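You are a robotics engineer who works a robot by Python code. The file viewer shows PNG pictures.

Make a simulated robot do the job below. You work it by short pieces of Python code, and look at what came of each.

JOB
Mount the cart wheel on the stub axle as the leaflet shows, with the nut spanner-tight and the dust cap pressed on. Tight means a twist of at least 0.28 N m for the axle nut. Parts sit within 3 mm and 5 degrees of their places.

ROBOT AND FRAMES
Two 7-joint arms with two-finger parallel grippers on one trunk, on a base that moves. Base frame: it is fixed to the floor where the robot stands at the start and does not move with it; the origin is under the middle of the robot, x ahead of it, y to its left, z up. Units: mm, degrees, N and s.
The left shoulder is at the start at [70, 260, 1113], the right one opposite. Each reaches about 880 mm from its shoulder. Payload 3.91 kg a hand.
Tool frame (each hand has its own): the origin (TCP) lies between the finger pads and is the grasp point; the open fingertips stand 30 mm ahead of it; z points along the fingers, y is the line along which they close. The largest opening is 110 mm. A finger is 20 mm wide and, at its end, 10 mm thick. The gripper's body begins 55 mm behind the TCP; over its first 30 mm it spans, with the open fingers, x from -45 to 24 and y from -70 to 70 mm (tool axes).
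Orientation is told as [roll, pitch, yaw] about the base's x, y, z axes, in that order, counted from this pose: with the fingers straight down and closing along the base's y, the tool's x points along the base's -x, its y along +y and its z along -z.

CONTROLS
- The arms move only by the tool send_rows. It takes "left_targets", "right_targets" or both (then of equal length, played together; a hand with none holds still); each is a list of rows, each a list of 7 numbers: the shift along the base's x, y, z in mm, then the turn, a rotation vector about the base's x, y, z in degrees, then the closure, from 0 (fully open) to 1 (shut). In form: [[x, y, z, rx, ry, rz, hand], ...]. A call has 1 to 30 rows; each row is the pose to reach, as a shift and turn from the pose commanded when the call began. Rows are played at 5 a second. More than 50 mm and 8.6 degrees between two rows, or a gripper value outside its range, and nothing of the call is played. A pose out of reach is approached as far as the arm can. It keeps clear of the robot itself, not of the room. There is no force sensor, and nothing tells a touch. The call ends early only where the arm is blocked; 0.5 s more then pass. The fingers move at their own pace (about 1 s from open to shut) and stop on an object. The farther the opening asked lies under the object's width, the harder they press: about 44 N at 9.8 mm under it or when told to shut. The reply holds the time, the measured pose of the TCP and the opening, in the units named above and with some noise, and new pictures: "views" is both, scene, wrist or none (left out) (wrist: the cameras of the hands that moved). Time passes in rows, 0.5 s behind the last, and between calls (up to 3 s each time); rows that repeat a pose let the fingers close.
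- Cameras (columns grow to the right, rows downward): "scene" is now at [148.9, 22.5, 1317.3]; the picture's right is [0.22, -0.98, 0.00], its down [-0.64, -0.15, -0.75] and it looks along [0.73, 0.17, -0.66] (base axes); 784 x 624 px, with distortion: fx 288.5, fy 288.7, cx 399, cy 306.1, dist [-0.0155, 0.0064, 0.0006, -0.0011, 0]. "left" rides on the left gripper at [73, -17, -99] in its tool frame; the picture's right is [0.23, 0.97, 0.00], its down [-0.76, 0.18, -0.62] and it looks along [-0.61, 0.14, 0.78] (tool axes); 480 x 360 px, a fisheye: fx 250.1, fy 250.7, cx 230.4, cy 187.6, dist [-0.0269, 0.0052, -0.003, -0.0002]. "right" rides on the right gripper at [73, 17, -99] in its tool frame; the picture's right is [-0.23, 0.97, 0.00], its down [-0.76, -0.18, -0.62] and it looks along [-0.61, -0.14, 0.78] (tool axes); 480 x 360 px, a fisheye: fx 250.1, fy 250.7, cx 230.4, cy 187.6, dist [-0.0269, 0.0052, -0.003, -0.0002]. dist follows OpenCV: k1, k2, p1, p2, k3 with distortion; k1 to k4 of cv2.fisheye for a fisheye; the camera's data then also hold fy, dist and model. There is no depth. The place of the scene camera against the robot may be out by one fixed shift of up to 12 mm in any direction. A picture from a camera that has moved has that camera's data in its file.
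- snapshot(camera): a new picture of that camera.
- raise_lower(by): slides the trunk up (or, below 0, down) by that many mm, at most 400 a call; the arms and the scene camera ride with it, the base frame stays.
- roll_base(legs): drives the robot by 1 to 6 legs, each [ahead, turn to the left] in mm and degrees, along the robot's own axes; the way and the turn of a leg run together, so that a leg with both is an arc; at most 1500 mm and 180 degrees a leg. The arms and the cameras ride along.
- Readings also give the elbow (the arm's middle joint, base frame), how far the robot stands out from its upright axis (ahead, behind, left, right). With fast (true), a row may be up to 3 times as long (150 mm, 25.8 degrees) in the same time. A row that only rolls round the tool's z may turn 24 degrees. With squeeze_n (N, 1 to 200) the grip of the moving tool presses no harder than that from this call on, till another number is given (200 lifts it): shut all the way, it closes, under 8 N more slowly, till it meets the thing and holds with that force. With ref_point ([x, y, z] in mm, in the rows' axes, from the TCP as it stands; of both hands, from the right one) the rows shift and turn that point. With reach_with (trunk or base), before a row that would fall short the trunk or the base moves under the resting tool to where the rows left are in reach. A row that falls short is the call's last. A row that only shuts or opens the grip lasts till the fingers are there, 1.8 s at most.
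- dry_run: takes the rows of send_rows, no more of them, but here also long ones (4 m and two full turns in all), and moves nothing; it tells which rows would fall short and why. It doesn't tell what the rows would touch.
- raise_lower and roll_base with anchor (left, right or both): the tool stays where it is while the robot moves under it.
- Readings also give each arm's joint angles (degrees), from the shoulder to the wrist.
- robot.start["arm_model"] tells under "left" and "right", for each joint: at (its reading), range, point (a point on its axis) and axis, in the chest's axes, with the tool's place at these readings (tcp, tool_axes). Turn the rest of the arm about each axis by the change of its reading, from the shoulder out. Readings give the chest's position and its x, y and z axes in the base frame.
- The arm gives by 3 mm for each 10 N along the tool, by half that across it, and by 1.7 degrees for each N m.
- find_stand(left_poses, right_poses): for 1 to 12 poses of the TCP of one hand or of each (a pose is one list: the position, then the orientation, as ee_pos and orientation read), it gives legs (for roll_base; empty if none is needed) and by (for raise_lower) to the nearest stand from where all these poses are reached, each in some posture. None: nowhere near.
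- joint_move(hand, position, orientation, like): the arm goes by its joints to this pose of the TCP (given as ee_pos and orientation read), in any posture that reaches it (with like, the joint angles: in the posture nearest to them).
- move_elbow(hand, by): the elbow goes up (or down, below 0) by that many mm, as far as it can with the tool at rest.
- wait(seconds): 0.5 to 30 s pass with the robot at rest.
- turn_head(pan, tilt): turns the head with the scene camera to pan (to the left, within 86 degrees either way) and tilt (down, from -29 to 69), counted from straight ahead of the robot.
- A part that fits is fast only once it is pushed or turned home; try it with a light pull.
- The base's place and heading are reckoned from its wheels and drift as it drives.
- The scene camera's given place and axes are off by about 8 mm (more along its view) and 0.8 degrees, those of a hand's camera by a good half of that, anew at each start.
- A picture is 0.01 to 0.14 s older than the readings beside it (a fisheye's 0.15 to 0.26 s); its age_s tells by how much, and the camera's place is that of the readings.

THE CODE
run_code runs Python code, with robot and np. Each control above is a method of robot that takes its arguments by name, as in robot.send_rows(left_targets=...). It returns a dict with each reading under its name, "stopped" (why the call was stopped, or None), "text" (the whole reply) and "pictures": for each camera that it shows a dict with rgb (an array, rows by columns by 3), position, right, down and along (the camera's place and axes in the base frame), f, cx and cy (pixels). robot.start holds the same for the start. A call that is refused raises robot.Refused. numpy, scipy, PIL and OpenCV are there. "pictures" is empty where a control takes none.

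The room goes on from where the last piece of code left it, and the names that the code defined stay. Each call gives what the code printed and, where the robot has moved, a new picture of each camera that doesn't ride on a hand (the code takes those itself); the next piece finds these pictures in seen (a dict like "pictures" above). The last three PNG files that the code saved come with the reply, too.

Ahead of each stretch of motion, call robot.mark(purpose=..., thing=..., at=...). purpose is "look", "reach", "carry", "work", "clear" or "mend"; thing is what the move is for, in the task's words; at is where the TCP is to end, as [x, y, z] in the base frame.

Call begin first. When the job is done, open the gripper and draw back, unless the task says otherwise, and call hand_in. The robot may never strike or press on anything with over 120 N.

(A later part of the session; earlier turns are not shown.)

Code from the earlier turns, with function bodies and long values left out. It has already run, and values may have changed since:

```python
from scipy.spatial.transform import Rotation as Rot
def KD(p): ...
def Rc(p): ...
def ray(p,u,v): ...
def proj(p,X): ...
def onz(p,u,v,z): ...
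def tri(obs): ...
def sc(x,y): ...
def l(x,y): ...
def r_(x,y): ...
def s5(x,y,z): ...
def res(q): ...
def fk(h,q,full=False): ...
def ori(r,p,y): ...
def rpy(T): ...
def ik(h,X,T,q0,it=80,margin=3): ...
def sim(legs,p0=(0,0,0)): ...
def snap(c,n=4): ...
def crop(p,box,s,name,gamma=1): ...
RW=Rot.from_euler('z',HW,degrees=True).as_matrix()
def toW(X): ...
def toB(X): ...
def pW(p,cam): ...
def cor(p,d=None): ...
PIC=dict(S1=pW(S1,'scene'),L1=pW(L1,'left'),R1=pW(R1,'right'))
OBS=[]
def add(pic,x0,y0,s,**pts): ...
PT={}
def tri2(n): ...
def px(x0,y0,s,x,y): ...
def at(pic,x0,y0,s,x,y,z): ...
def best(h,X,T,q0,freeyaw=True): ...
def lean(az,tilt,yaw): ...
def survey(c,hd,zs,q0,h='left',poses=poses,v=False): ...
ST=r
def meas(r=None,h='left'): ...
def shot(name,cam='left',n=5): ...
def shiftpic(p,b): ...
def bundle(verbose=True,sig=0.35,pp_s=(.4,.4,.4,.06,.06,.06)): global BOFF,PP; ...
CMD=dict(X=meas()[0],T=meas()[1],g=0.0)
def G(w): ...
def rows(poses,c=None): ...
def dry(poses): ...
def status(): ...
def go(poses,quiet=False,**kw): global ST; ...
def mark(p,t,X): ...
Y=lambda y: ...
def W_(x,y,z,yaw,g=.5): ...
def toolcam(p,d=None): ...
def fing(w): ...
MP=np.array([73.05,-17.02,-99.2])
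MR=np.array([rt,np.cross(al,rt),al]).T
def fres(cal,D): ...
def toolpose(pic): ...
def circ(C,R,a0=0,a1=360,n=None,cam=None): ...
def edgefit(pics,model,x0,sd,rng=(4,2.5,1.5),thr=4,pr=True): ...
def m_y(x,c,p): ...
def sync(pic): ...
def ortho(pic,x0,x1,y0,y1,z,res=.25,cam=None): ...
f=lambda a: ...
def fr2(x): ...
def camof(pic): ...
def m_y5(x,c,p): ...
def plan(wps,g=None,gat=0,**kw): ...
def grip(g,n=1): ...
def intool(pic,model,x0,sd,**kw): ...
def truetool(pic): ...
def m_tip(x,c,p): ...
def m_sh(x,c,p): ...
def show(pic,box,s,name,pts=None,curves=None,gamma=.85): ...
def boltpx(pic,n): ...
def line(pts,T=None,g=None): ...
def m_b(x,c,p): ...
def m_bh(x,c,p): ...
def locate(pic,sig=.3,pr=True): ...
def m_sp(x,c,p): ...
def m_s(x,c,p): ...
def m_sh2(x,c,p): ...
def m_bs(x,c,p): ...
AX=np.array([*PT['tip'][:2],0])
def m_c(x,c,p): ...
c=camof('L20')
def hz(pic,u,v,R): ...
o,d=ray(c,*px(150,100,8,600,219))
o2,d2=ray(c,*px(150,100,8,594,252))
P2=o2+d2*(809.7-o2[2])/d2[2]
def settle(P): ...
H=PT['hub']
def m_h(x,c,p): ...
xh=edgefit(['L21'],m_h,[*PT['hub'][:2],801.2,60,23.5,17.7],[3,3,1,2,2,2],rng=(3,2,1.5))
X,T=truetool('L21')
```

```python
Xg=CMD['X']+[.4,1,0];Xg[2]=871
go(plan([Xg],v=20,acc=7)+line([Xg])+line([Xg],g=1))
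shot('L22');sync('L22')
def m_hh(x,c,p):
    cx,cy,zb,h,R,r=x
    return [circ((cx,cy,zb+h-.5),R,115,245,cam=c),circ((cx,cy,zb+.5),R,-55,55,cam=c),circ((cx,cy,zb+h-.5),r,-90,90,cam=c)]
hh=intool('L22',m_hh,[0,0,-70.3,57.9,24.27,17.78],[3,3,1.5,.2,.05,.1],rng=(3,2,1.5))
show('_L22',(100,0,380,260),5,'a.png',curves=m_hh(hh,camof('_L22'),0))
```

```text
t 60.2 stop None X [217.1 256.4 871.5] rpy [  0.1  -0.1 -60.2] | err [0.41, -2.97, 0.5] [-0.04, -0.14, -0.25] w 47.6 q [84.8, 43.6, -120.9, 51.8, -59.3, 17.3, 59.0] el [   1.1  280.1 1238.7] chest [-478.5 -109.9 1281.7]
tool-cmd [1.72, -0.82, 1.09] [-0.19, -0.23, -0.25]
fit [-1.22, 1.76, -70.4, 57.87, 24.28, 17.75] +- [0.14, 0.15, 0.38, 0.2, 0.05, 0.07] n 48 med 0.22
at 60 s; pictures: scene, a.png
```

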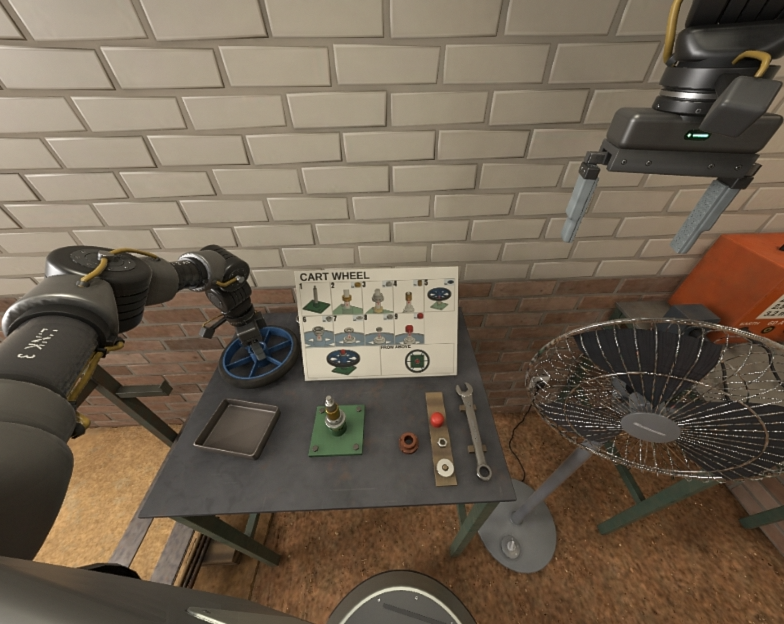

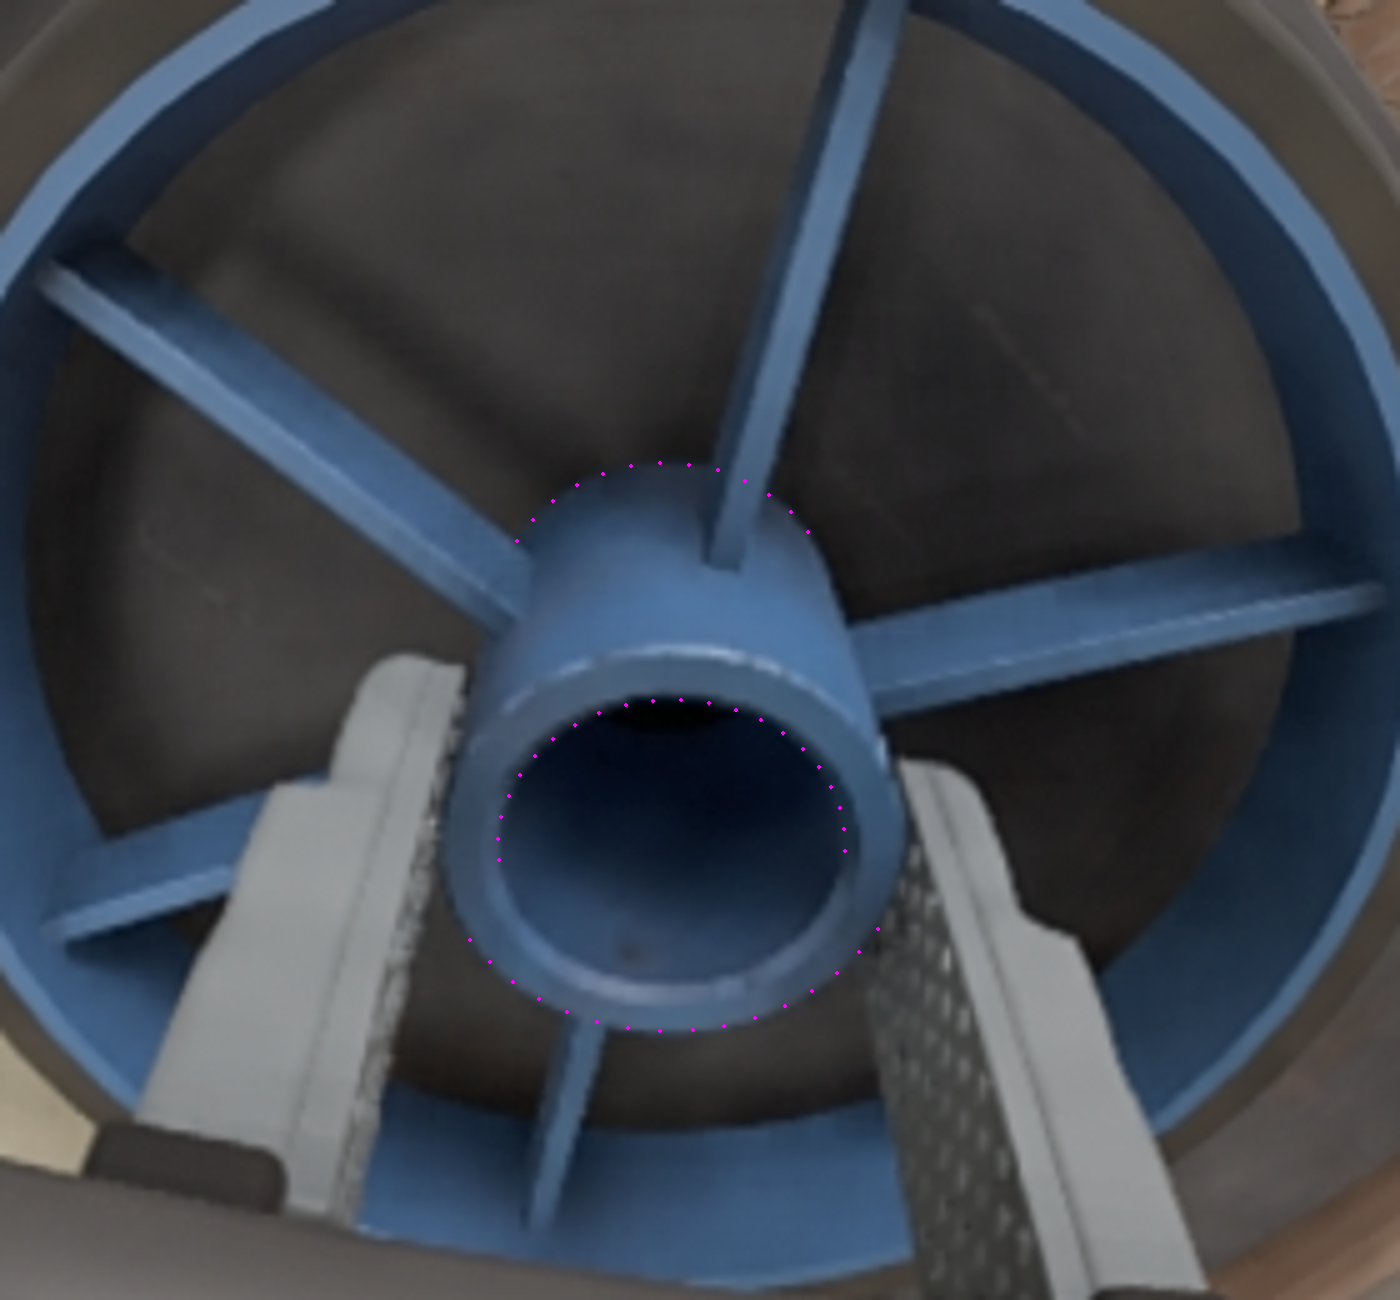

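```python
mark('carry','cart wheel onto the stub axle',[-3,12,931])
P=plan([([214,260,920],Y(-60)),([125,252,1000],Y(-66)),([30,150,1030],Y(-80)),([-3,11.6,1030],Y(-90)),([-3,11.6,984],Y(-90))],v=34,acc=8,rnd=8)
print(len(P),np.array([p[0] for p in P[-8:]]));dry(P)
go(settle(P))
shot('L23');sync('L23')
hh2=intool('L23',m_hh,[-.2,2.1,-70.4,57.9,24.27,17.78],[3,3,1.5,.2,.05,.1],rng=(3,2,1.5))
show('L23',(100,0,380,260),5,'a.png',PT)
```

```text
18 [[  28.8  144.8 1030. ]
 [  20.9  112.  1030. ]
 [  13.1   79.2 1030. ]
 [   5.3   46.4 1030. ]
 [  -2.    15.6 1029.6]
 [  -3.    11.6 1007.8]
 [  -3.    11.6  991.9]
 [  -3.    11.6  984. ]]
every row is in reach
t 65.2 stop None X [ -3.2  10.1 985.7] rpy [  0.   -0.5 -90.1] | err [-0.2, -1.45, 1.7] [-0.5, 0.0, -0.15] w 47.6 q [101.1, 35.8, -115.3, 124.6, -69.1, -3.2, 101.3] el [  19.6  230.9 1334.1] chest [-476.4 -110.  1286.6]
tool-cmd [0.55, 0.23, 2.18] [-0.53, 0.03, -0.18]
fit [-0.84, 2.38, -69.92, 57.86, 24.27, 18.12] +- [0.12, 0.24, 0.43, 0.2, 0.05, 0.11] n 44 med 0.3
at 65 s; pictures: scene, a.png
```

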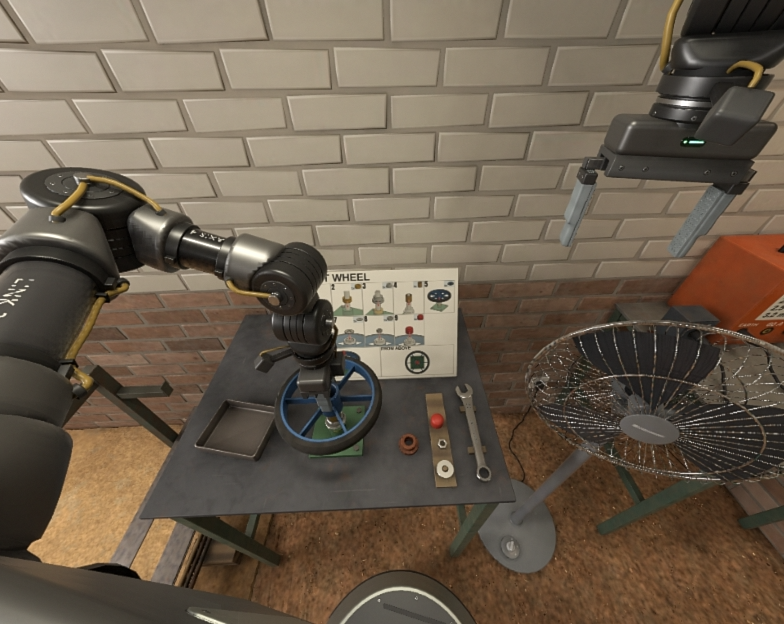

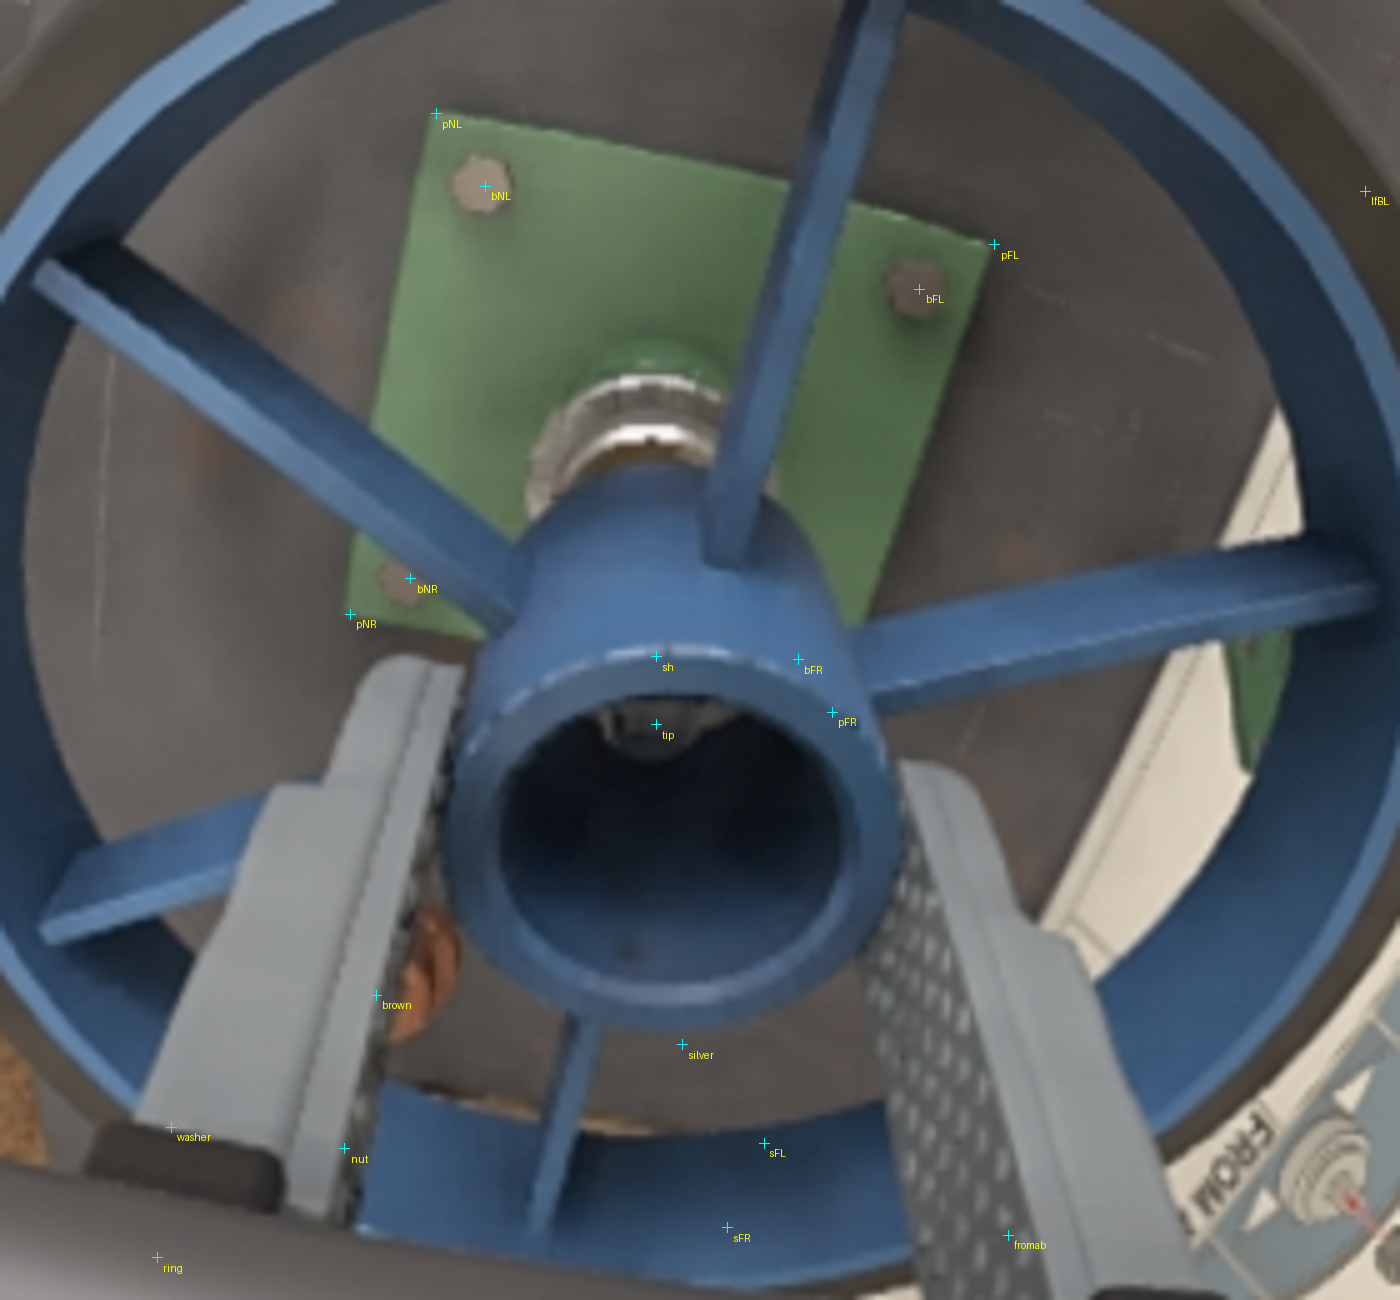

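```python
add('L23',100,0,5,bNL=(481,184),bFL=(916,289),pNL=(432,110),pFL=(990,244),pNR=(342,619))
X,T=locate('L23')
hub_t=np.array([2.15,-.45,70.2])
P=X+T@hub_t;d=PT['tip']-P;print(P,d,'axis',np.degrees(T[:,2]))
assert np.hypot(*d[:2])<3.5
Tn=Rot.from_rotvec(np.radians([.35,0,0])).as_matrix()@CMD['T']
d[1]-=np.radians(.35)*70
A=CMD['X'][:2]+d[:2];dz=X[2]-CMD['X'][2];print(A,dz)
zf=878.5+70.2-dz
go(settle(line([[*A,z] for z in [982,977,969,960,952,zf]],T=Tn)))
shot('L24');sync('L24')
show('L24',(100,0,380,260),5,'a.png',PT)
```

```text
L23 res [-0.3, 0.2, 0.0, -0.1, -0.3, 0.4, 0.3, 0.0, 0.3, -0.8] tool [-1.56, 11.49, 984.84] [0.05, -0.46, -90.05] -cmd [1.44, -0.11, 0.84]
[ -1.9  13.1 914.6] [-2.2  0.4 31.2] axis [  0.1  -0.5 -57.3]
[-5.2 11.6] 0.8375057269928448
t 66.8 stop None X [ -7.   11.2 950. ] rpy [ -0.1   0.  -90.1] | err [-1.81, -0.38, 2.14] [-0.35, 0.1, -0.15] w 47.6 q [97.7, 34.7, -117.7, 122.8, -66.9, -7.0, 100.3] el [  20.3  222.4 1311.1] chest [-478.1 -110.2 1281.9]
tool-cmd [-1.25, -1.04, 2.35] [-0.36, -0.02, -0.17]
at 67 s; pictures: scene, a.png
```

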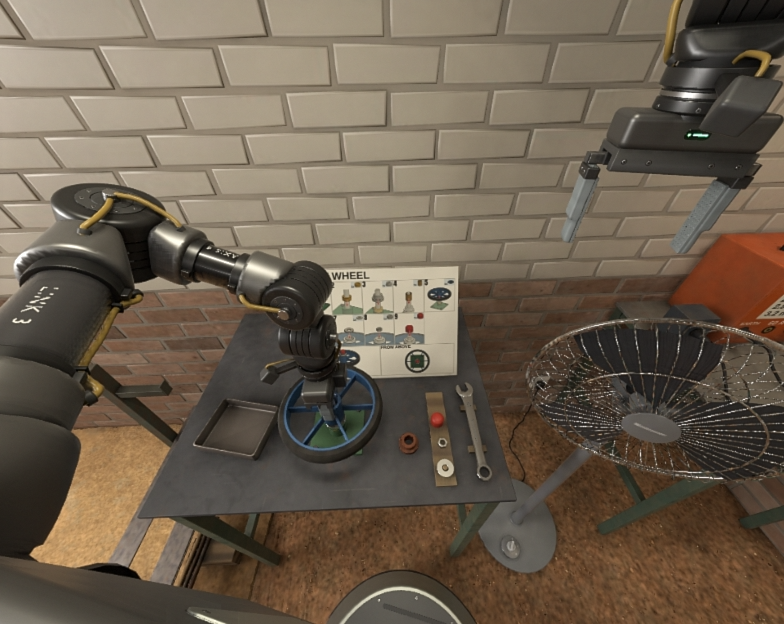

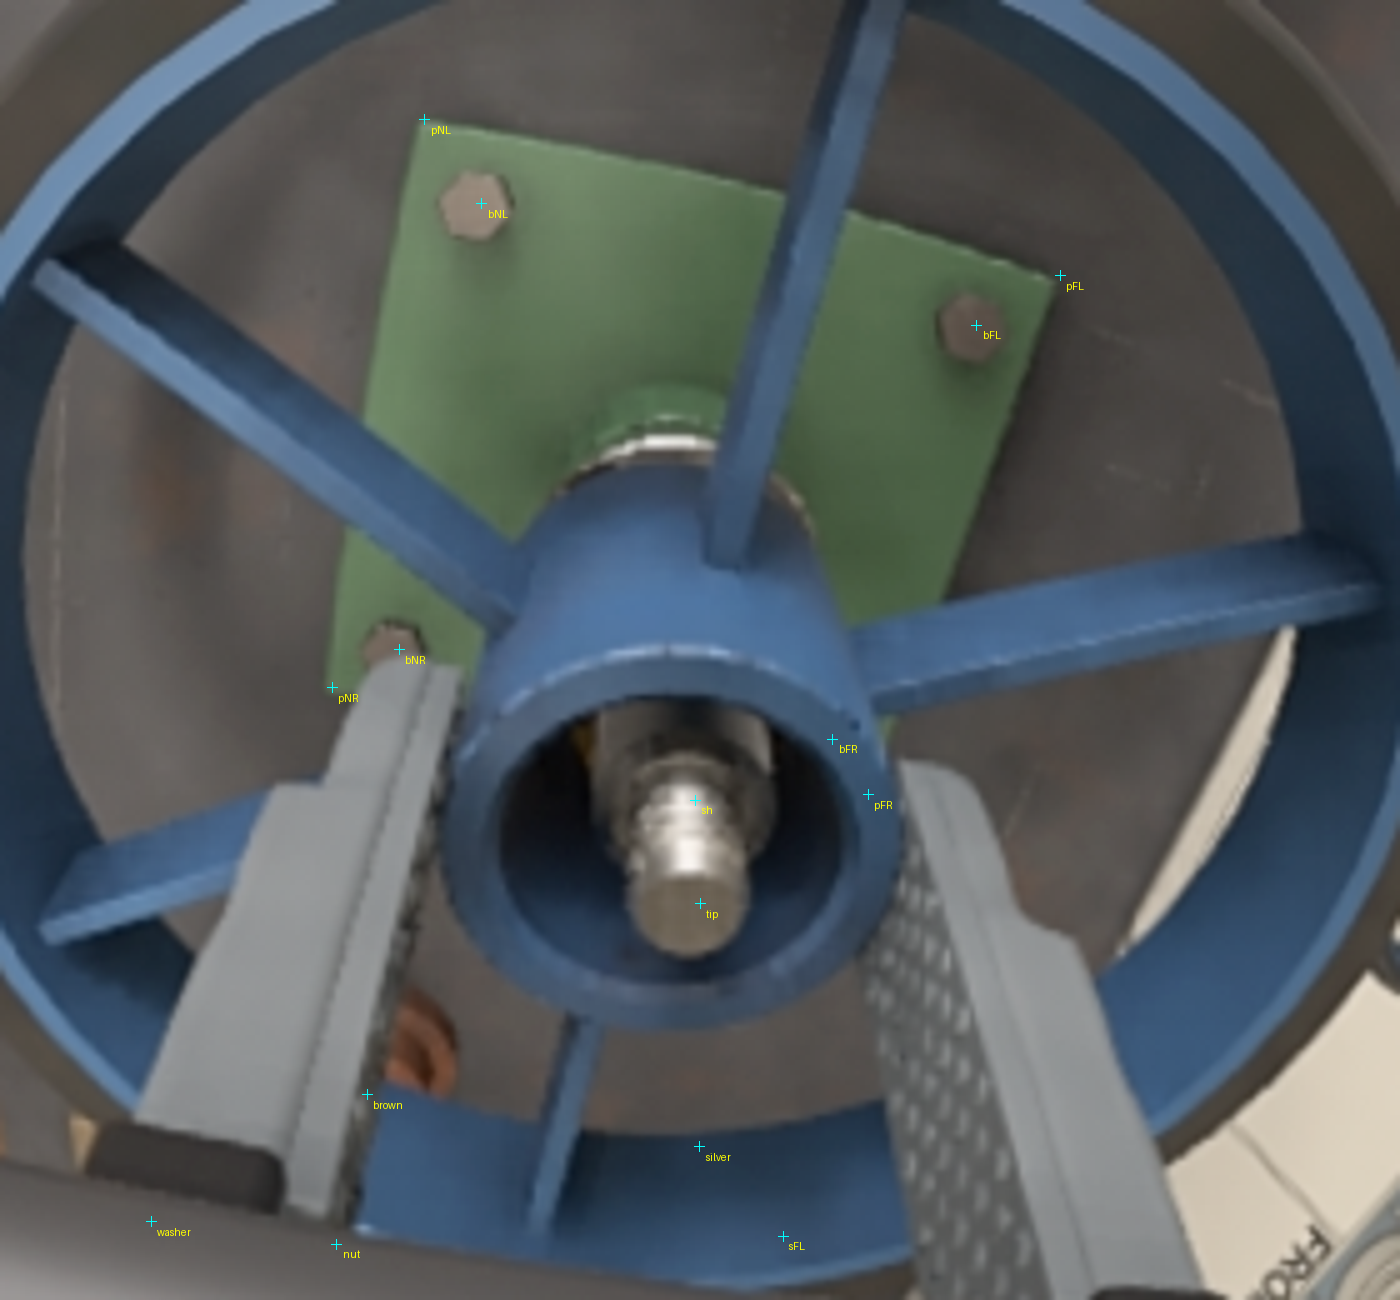

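```python
add('L24',100,0,5,bNL=(475,206),bFL=(971,329),pNL=(419,121),pFL=(1055,280),tip=(689,913))
X,T=locate('L24')
P=X+T@hub_t;d=PT['tip']-P;print(P,d,'axis',np.degrees(T[:,2]))
assert np.hypot(*d[:2])<3
A=CMD['X'][:2]+d[:2]*.9;dz=X[2]-CMD['X'][2];print(A,dz)
zf=860.5+70.2-dz-4
go(settle(line([[*A,z] for z in [947,944,941,938,934,930,zf]])))
shot('L25');sync('L25')
show('L25',(100,0,380,260),5,'a.png',PT)
```

```text
L24 res [-0.0, 0.1, 0.1, -0.1, -0.1, 0.3, 0.1, -0.2, -0.0, -0.1] tool [-5.47, 11.29, 949.48] [0.08, -0.01, -90.02] -cmd [-0.31, -0.28, 1.61]
[ -5.8  13.4 879.3] [ 1.7  0.  66.5] axis [  0.1  -0.  -57.3]
[-3.6 11.6] 1.6135627410367306
t 68.7 stop None X [ -4.8  10.6 932.5] rpy [  0.    0.  -90.1] | err [-1.16, -1.04, 7.41] [-0.35, 0.0, -0.15] w 47.6 q [95.1, 34.3, -118.1, 120.7, -66.1, -8.9, 98.5] el [  21.3  219.5 1297.5] chest [-479.7 -109.  1281.5]
tool-cmd [-0.96, 0.03, 7.06] [-0.36, -0.12, -0.19]
at 69 s; pictures: scene, a.png
```

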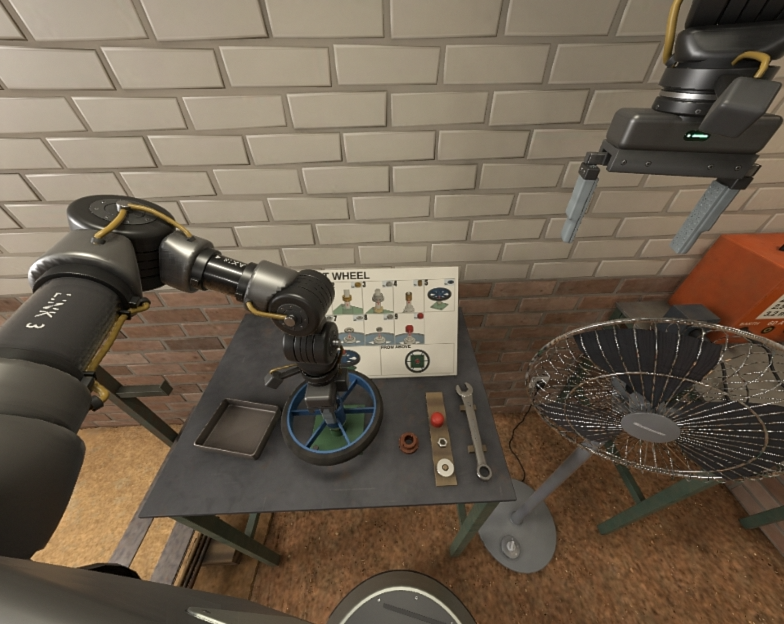

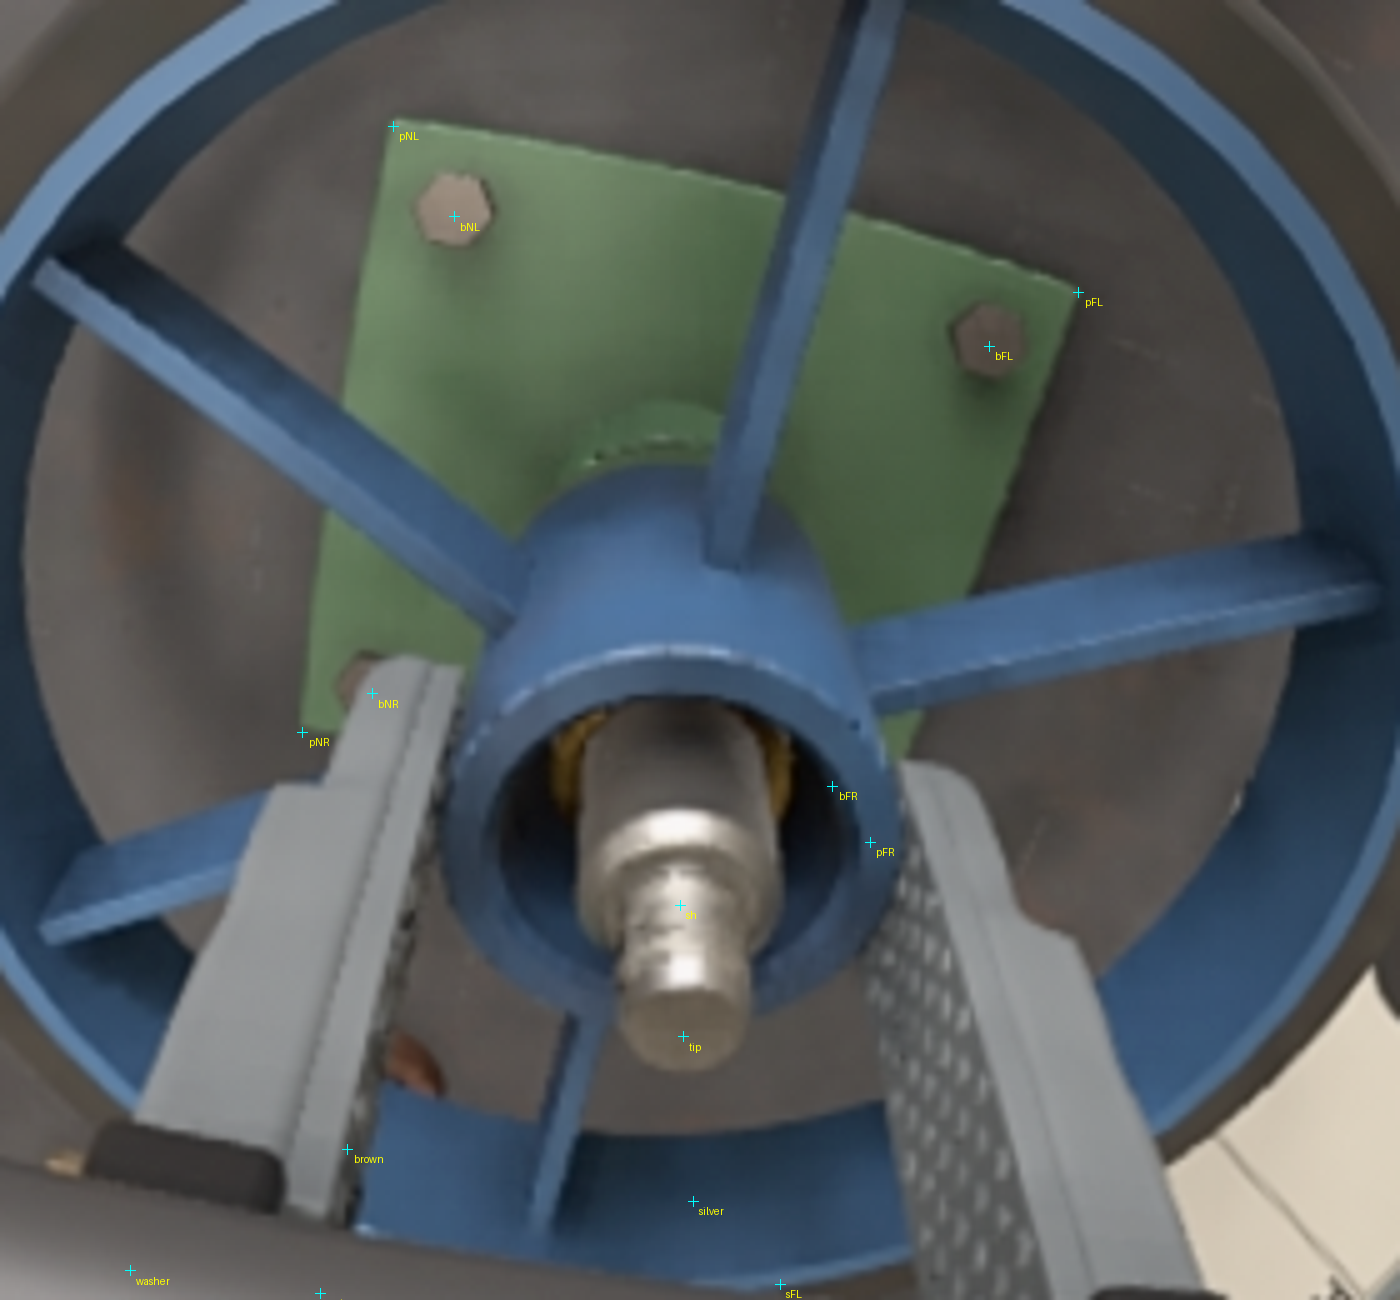

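```python
add('L25',100,0,5,bNL=(453,209),bFL=(988,341),pNL=(391,118),pFL=(1077,290),tip=(684,1030));locate('L25')
def boxpts(x,y,z,n=5):
    g=np.stack(np.meshgrid(np.linspace(*x,n),np.linspace(*y,n),np.linspace(*z,n)),-1).reshape(-1,3);return g
def handpts(w):
    P=[boxpts((-10,10),(s*w/2,s*(w/2+11)),(0,30),3) for s in(1,-1)]+[boxpts((-12,12),(s*w/2,s*(w/2+19)),(-55,0),3) for s in(1,-1)]
    P+=[boxpts((-45,24),(-70,70),(-85,-55),6),boxpts((-48,32),(-76,76),(-115,-85),6)]
    P+=[boxpts((-24,24),(-24,24),(-45,12),4)@MR.T+MP]
    a=np.linspace(0,6.28,12);P+=[np.c_[55*np.cos(a),55*np.sin(a),0*a+z] for z in(-130,-160,-190,-230)]
    return np.vstack(P)
B0=np.array([138,122,804.]);BU=np.array([135,-1,268.]);BV=np.array([-2,-418,0.])
def dboard(P):
    d=P-B0;a=np.clip(d@BU/(BU@BU),0,1);b=np.clip(d@BV/(BV@BV),0,1);return np.linalg.norm(d-a[:,None]*BU-b[:,None]*BV,axis=1)
def dcyl(P,c,R,z0,z1):
    return np.hypot(np.maximum(np.hypot(P[:,0]-c[0],P[:,1]-c[1])-R,0),np.maximum(np.maximum(z0-P[:,2],P[:,2]-z1),0))
CH=np.array([-480,-110.3,1283.]);RZ=Rot.from_euler('z',-15.2,degrees=True).as_matrix()
FC=toW([656.3,-386,1018.4]);FN=RW.T@np.array([np.cos(np.radians(123.6)),np.sin(np.radians(123.6)),0])
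def dfan(P):
    d=P-FC;n=d@FN;r=np.linalg.norm(d-n[:,None]*FN,axis=1);return np.hypot(np.maximum(r-190,0),np.maximum(np.abs(n)-55,0))
def check(poses,w,q=None,every=1):
    q=np.array(q if q is not None else ST['left_joint angles'],float)
    for i,(X,T,g) in enumerate(poses):
        q,e,el=ik('left',RZ.T@(X-CH),RZ.T@T,q,margin=1);_,_,J,_=fk('left',q,True);J=J@RZ.T+CH
        arm=np.vstack([np.linspace(J[3],J[4],8),np.linspace(J[4],J[5],4)]);P=handpts(w)@T.T+X
        if i%every==0 or i==len(poses)-1:print(i,X,'board %d arm %d wall %d wheel %d axle %d table %d fan %d e%.0f'%(dboard(P).min(),dboard(arm).min()-58,443-P[:,0].max(),dcyl(P,AX,106,872,910).min(),dcyl(P,AX,24,800,946).min(),P[:,2].min()-801,min(dfan(P).min(),dfan(arm).min()-58),e),np.round(q))
Tr=lean(148,45,148);RB=np.array([374.2,170.5,819.])
Xr=RB-Tr@np.array([-3,0,24.]);print(Xr)
c0=dict(X=CMD['X']+[0,0,5.5],T=CMD['T'],g=round(G(68),3))
Xh=Xr+[-22,14,42]
PR=plan([([-3,14,992],Y(-90)),([30,130,1005],lean(120,10,-135)),([130,250,985],lean(148,32,-190)),([270,245,925],Tr),(Xh,Tr)],start=c0,v=45,w=8.3,acc=13,rnd=14)
check(PR+[(Xr,Tr,0)],68)
Ta=lean(95,45,95);Xa=np.array([-4,13.5,975])-Ta@np.array([-3,0,24.])
dry(PR+[(Xr,Tr,.5),(Xh,Tr,.5),(np.array([230,250,960]),Tr,.5),(np.array([60,180,1000]),lean(120,45,120),.5),(Xa,Ta,.5),(Xa-[0,0,50],Ta,.5)]) if len(PR)<=24 else print(len(PR))
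```

```text
L25 res [-0.1, 0.2, 0.1, 0.0, 0.1, 0.3, 0.2, -0.5, -0.1, -0.0] tool [-4.31, 10.69, 931.95] [0.26, -0.03, -90.03] -cmd [-0.69, -0.93, 6.86]
[361.6 178.4 838.1]
0 [ -3.5  12.1 943. ] board 134 arm 216 wall 370 wheel 2 axle 9 table 111 fan 346 e0 [  96.   35. -118.  121.  -67.   -8.   99.]
1 [ -3.2  13.1 968. ] board 145 arm 226 wall 370 wheel 27 axle 9 table 136 fan 348 e0 [ 100.   35. -117.  123.  -68.   -5.  100.]
2 [ -0.5  22.6 993. ] board 154 arm 237 wall 366 wheel 52 axle 18 table 161 fan 363 e0 [ 103.   38. -116.  126.  -69.   -2.   97.]
3 [  5.2  42.7 995.2] board 149 arm 237 wall 359 wheel 53 axle 21 table 162 fan 387 e0 [ 104.   42. -117.  127.  -69.   -4.   86.]
4 [ 10.9  62.7 997.5] board 145 arm 236 wall 354 wheel 54 axle 34 table 163 fan 404 e0 [ 105.   47. -117.  127.  -68.   -5.   74.]
5 [ 16.6  82.8 999.7] board 143 arm 234 wall 349 wheel 55 axle 48 table 164 fan 417 e0 [ 106.   51. -118.  127.  -67.   -5.   62.]
6 [  22.3  102.8 1002. ] board 141 arm 232 wall 346 wheel 56 axle 61 table 165 fan 432 e0 [ 106.   56. -118.  127.  -66.   -5.   49.]
7 [  28.   122.9 1004.2] board 140 arm 230 wall 344 wheel 61 axle 75 table 166 fan 449 e0 [ 107.   61. -118.  126.  -66.   -4.   36.]
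8 [  38.6  140.3 1003.3] board 133 arm 229 wall 327 wheel 67 axle 89 table 164 fan 463 e0 [ 107.   64. -119.  125.  -65.   -5.   24.]
9 [  51.7  156.1 1000.7] board 123 arm 228 wall 312 wheel 71 axle 104 table 159 fan 477 e0 [ 107.   66. -119.  123.  -64.   -8.   13.]
10 [ 64.8 171.8 998. ] board 114 arm 227 wall 298 wheel 76 axle 119 table 155 fan 492 e0 [ 107.   69. -119.  122.  -61.  -11.    1.]
11 [ 77.9 187.5 995.4] board 108 arm 228 wall 287 wheel 82 axle 135 table 152 fan 509 e0 [ 106.   72. -120.  120.  -58.  -12.  -12.]
12 [ 91.1 203.3 992.8] board 103 arm 229 wall 277 wheel 92 axle 148 table 149 fan 529 e0 [ 106.   75. -120.  118.  -55.  -13.  -25.]
13 [104.2 219.  990.2] board 101 arm 232 wall 269 wheel 103 axle 159 table 147 fan 550 e0 [ 105.   78. -120.  115.  -50.  -13.  -38.]
14 [117.3 234.7 987.5] board 101 arm 236 wall 263 wheel 117 axle 173 table 145 fan 573 e0 [ 104.   80. -121.  112.  -45.  -11.  -51.]
15 [132.8 249.1 983.6] board 102 arm 238 wall 255 wheel 131 axle 189 table 143 fan 596 e0 [ 103.   81. -121.  108.  -39.   -8.  -63.]
16 [172.  248.5 967. ] board 79 arm 212 wall 223 wheel 138 axle 196 table 129 fan 608 e0 [  98.   77. -123.  100.  -29.   -6.  -72.]
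17 [211.6 247.1 950. ] board 73 arm 188 wall 189 wheel 142 axle 210 table 115 fan 620 e0 [  94.   72. -124.   92.  -20.   -2.  -79.]
18 [251.2 245.7 933. ] board 77 arm 168 wall 145 wheel 156 axle 229 table 101 fan 632 e0 [  88.   67. -125.   82.  -11.    3.  -84.]
19 [286.6 232.5 914.3] board 63 arm 140 wall 108 wheel 162 axle 240 table 85 fan 635 e0 [  84.   60. -124.   71.   -6.    7.  -85.]
20 [313.1 212.4 897.2] board 48 arm 111 wall 82 wheel 162 axle 240 table 67 fan 630 e0 [  80.   54. -123.   63.   -4.    9.  -83.]
21 [330.8 199.1 885.8] board 43 arm 93 wall 64 wheel 163 axle 243 table 56 fan 627 e0 [  78.   49. -122.   56.   -4.   12.  -81.]
22 [339.6 192.4 880.1] board 42 arm 85 wall 55 wheel 164 axle 246 table 50 fan 626 e0 [  76.   47. -122.   52.   -3.   13.  -80.]
23 [361.6 178.4 838.1] board 61 arm 71 wall 33 wheel 172 axle 254 table 8 fan 577 e0 [  67.   36. -120.   30.    0.   23.  -78.]
every row is in reach
at 69 s; pictures: scene
```

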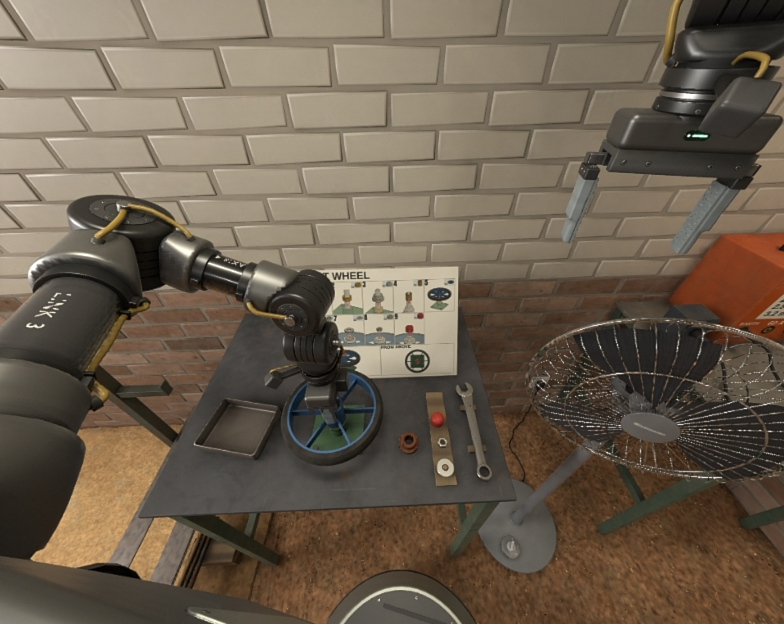

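```python
mark('clear','cart wheel',[-3,14,992])
go(line([c0['X']])+line([c0['X']],g=G(68)),quiet=True)
mark('reach','second silver bearing, flange up, behind the leaflet (step 6)',Xr)
go(settle(PR))
shot('L26');sync('L26');shot('S26','scene')
show('L26',(0,0,480,360),3.2,'a.png',PT);show('S26',(270,350,400,480),8,'b.png')
```

```text
t 75.6 stop None X [338.  191.4 881.2] rpy [ -0.4  44.9 147.5] | err [-1.6, -0.96, 1.11] [0.29, -0.07, -0.27] w 67.5 q [74.4, 47.7, -116.3, 52.6, -6.7, 12.6, -84.6] el [ -23.5  304.6 1198.9] chest [-478.8 -111.1 1285.3]
tool-cmd [-0.87, -1.17, 0.55] [0.34, 0.12, -0.2]
at 76 s; pictures: scene, a.png, b.png
```

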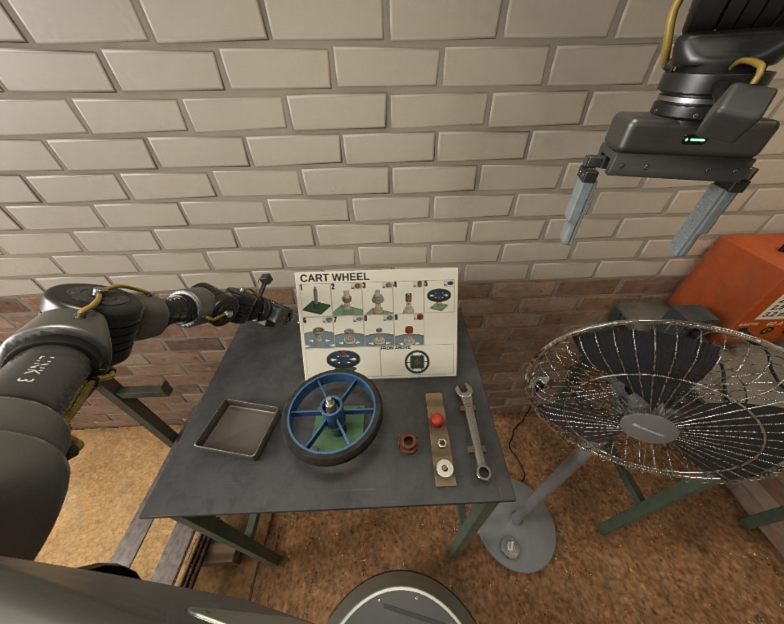

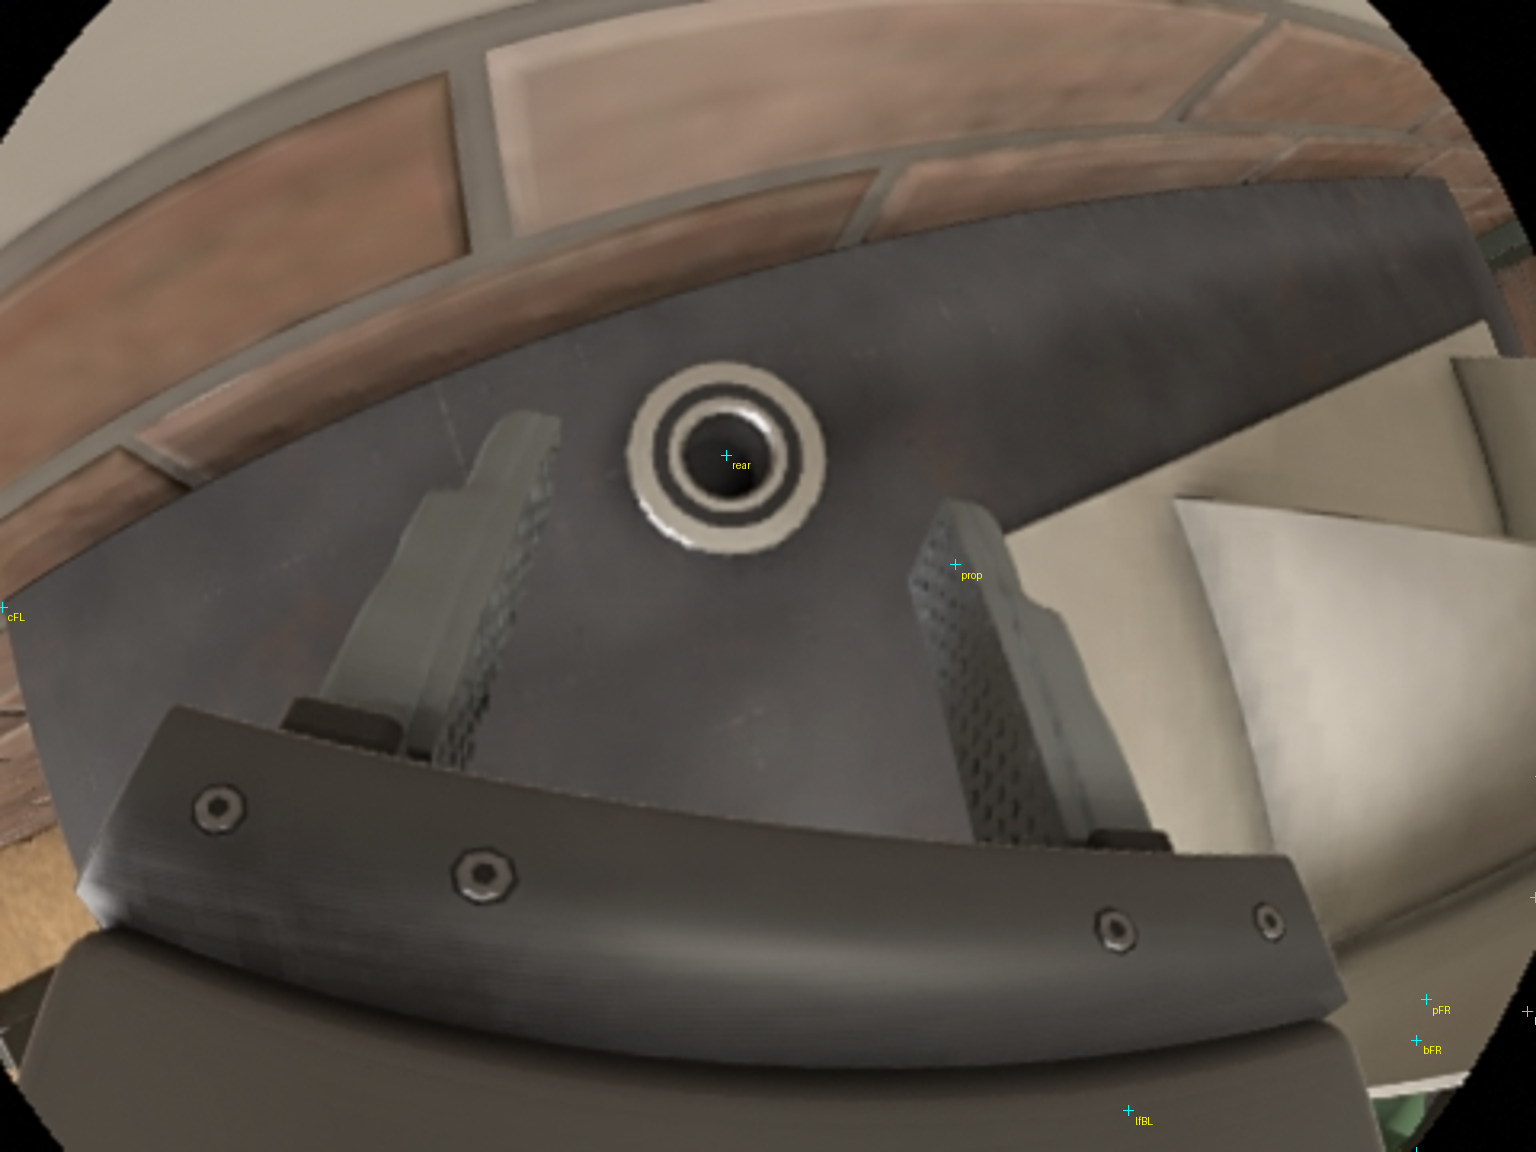

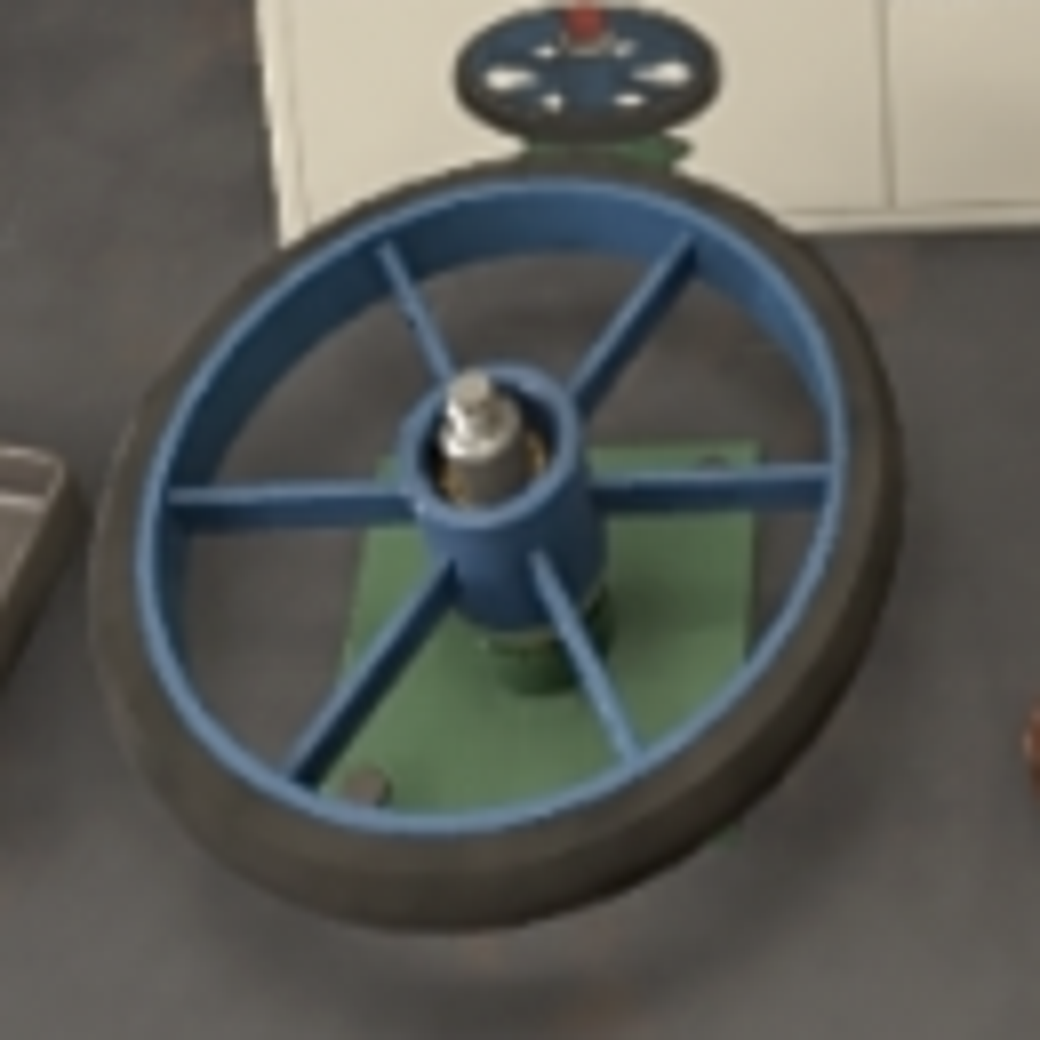

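```python
def m_r(x,c,p): return [circ(x[:3]-[0,0,.5],x[3]),circ(x[:3],x[4]),circ(x[:3],x[5])]
xr=edgefit(['L26'],m_r,[*PT['rear'][:2],823,22.85,17,13.5],[3,3,5,.05,1,1],rng=(2,1.5,1))
xr2=edgefit(['L26'],m_r,[*PT['rear'][:2],824,22.85,17,13.5],[3,3,.05,1,1,1],rng=(2,1.5,1))
X,T=truetool('L26');print(X,X-CMD['X'],camof('L26')['position'])
print(tri([(camof('L26'),*proj(camof('L26'),xr[:3])[0]),(camof('L21'),*px(0,0,3.2,887,819))]))
show('L26',(185,100,270,185),12,'a.png',curves=m_r(xr,camof('L26'),0),gamma=.7)
show('L21',(245,220,310,275),16,'b.png',curves=m_r(xr2,camof('L21'),0)+[circ([*xr2[:2],815],22.85,-90,90,cam=camof('L21')),circ([*xr2[:2],801],17.4,-90,90,cam=camof('L21'))],gamma=.6)
```

```text
fit [373.75, 170.61, 823.85, 22.85, 17.15, 13.65] +- [0.13, 0.15, 0.57, 0.05, 0.07, 0.07] n 133 med 0.12
fit [373.72, 170.64, 824.0, 22.83, 17.13, 13.64] +- [0.04, 0.04, 0.05, 0.06, 0.05, 0.05] n 133 med 0.13
[338.7 191.2 880.6] [-0.9 -1.2  0.6] [337.  214.2 996.8]
(array([374.5, 169.9, 820.5]), [0.2, 0.2])
at 76 s; pictures: a.png, b.png
```

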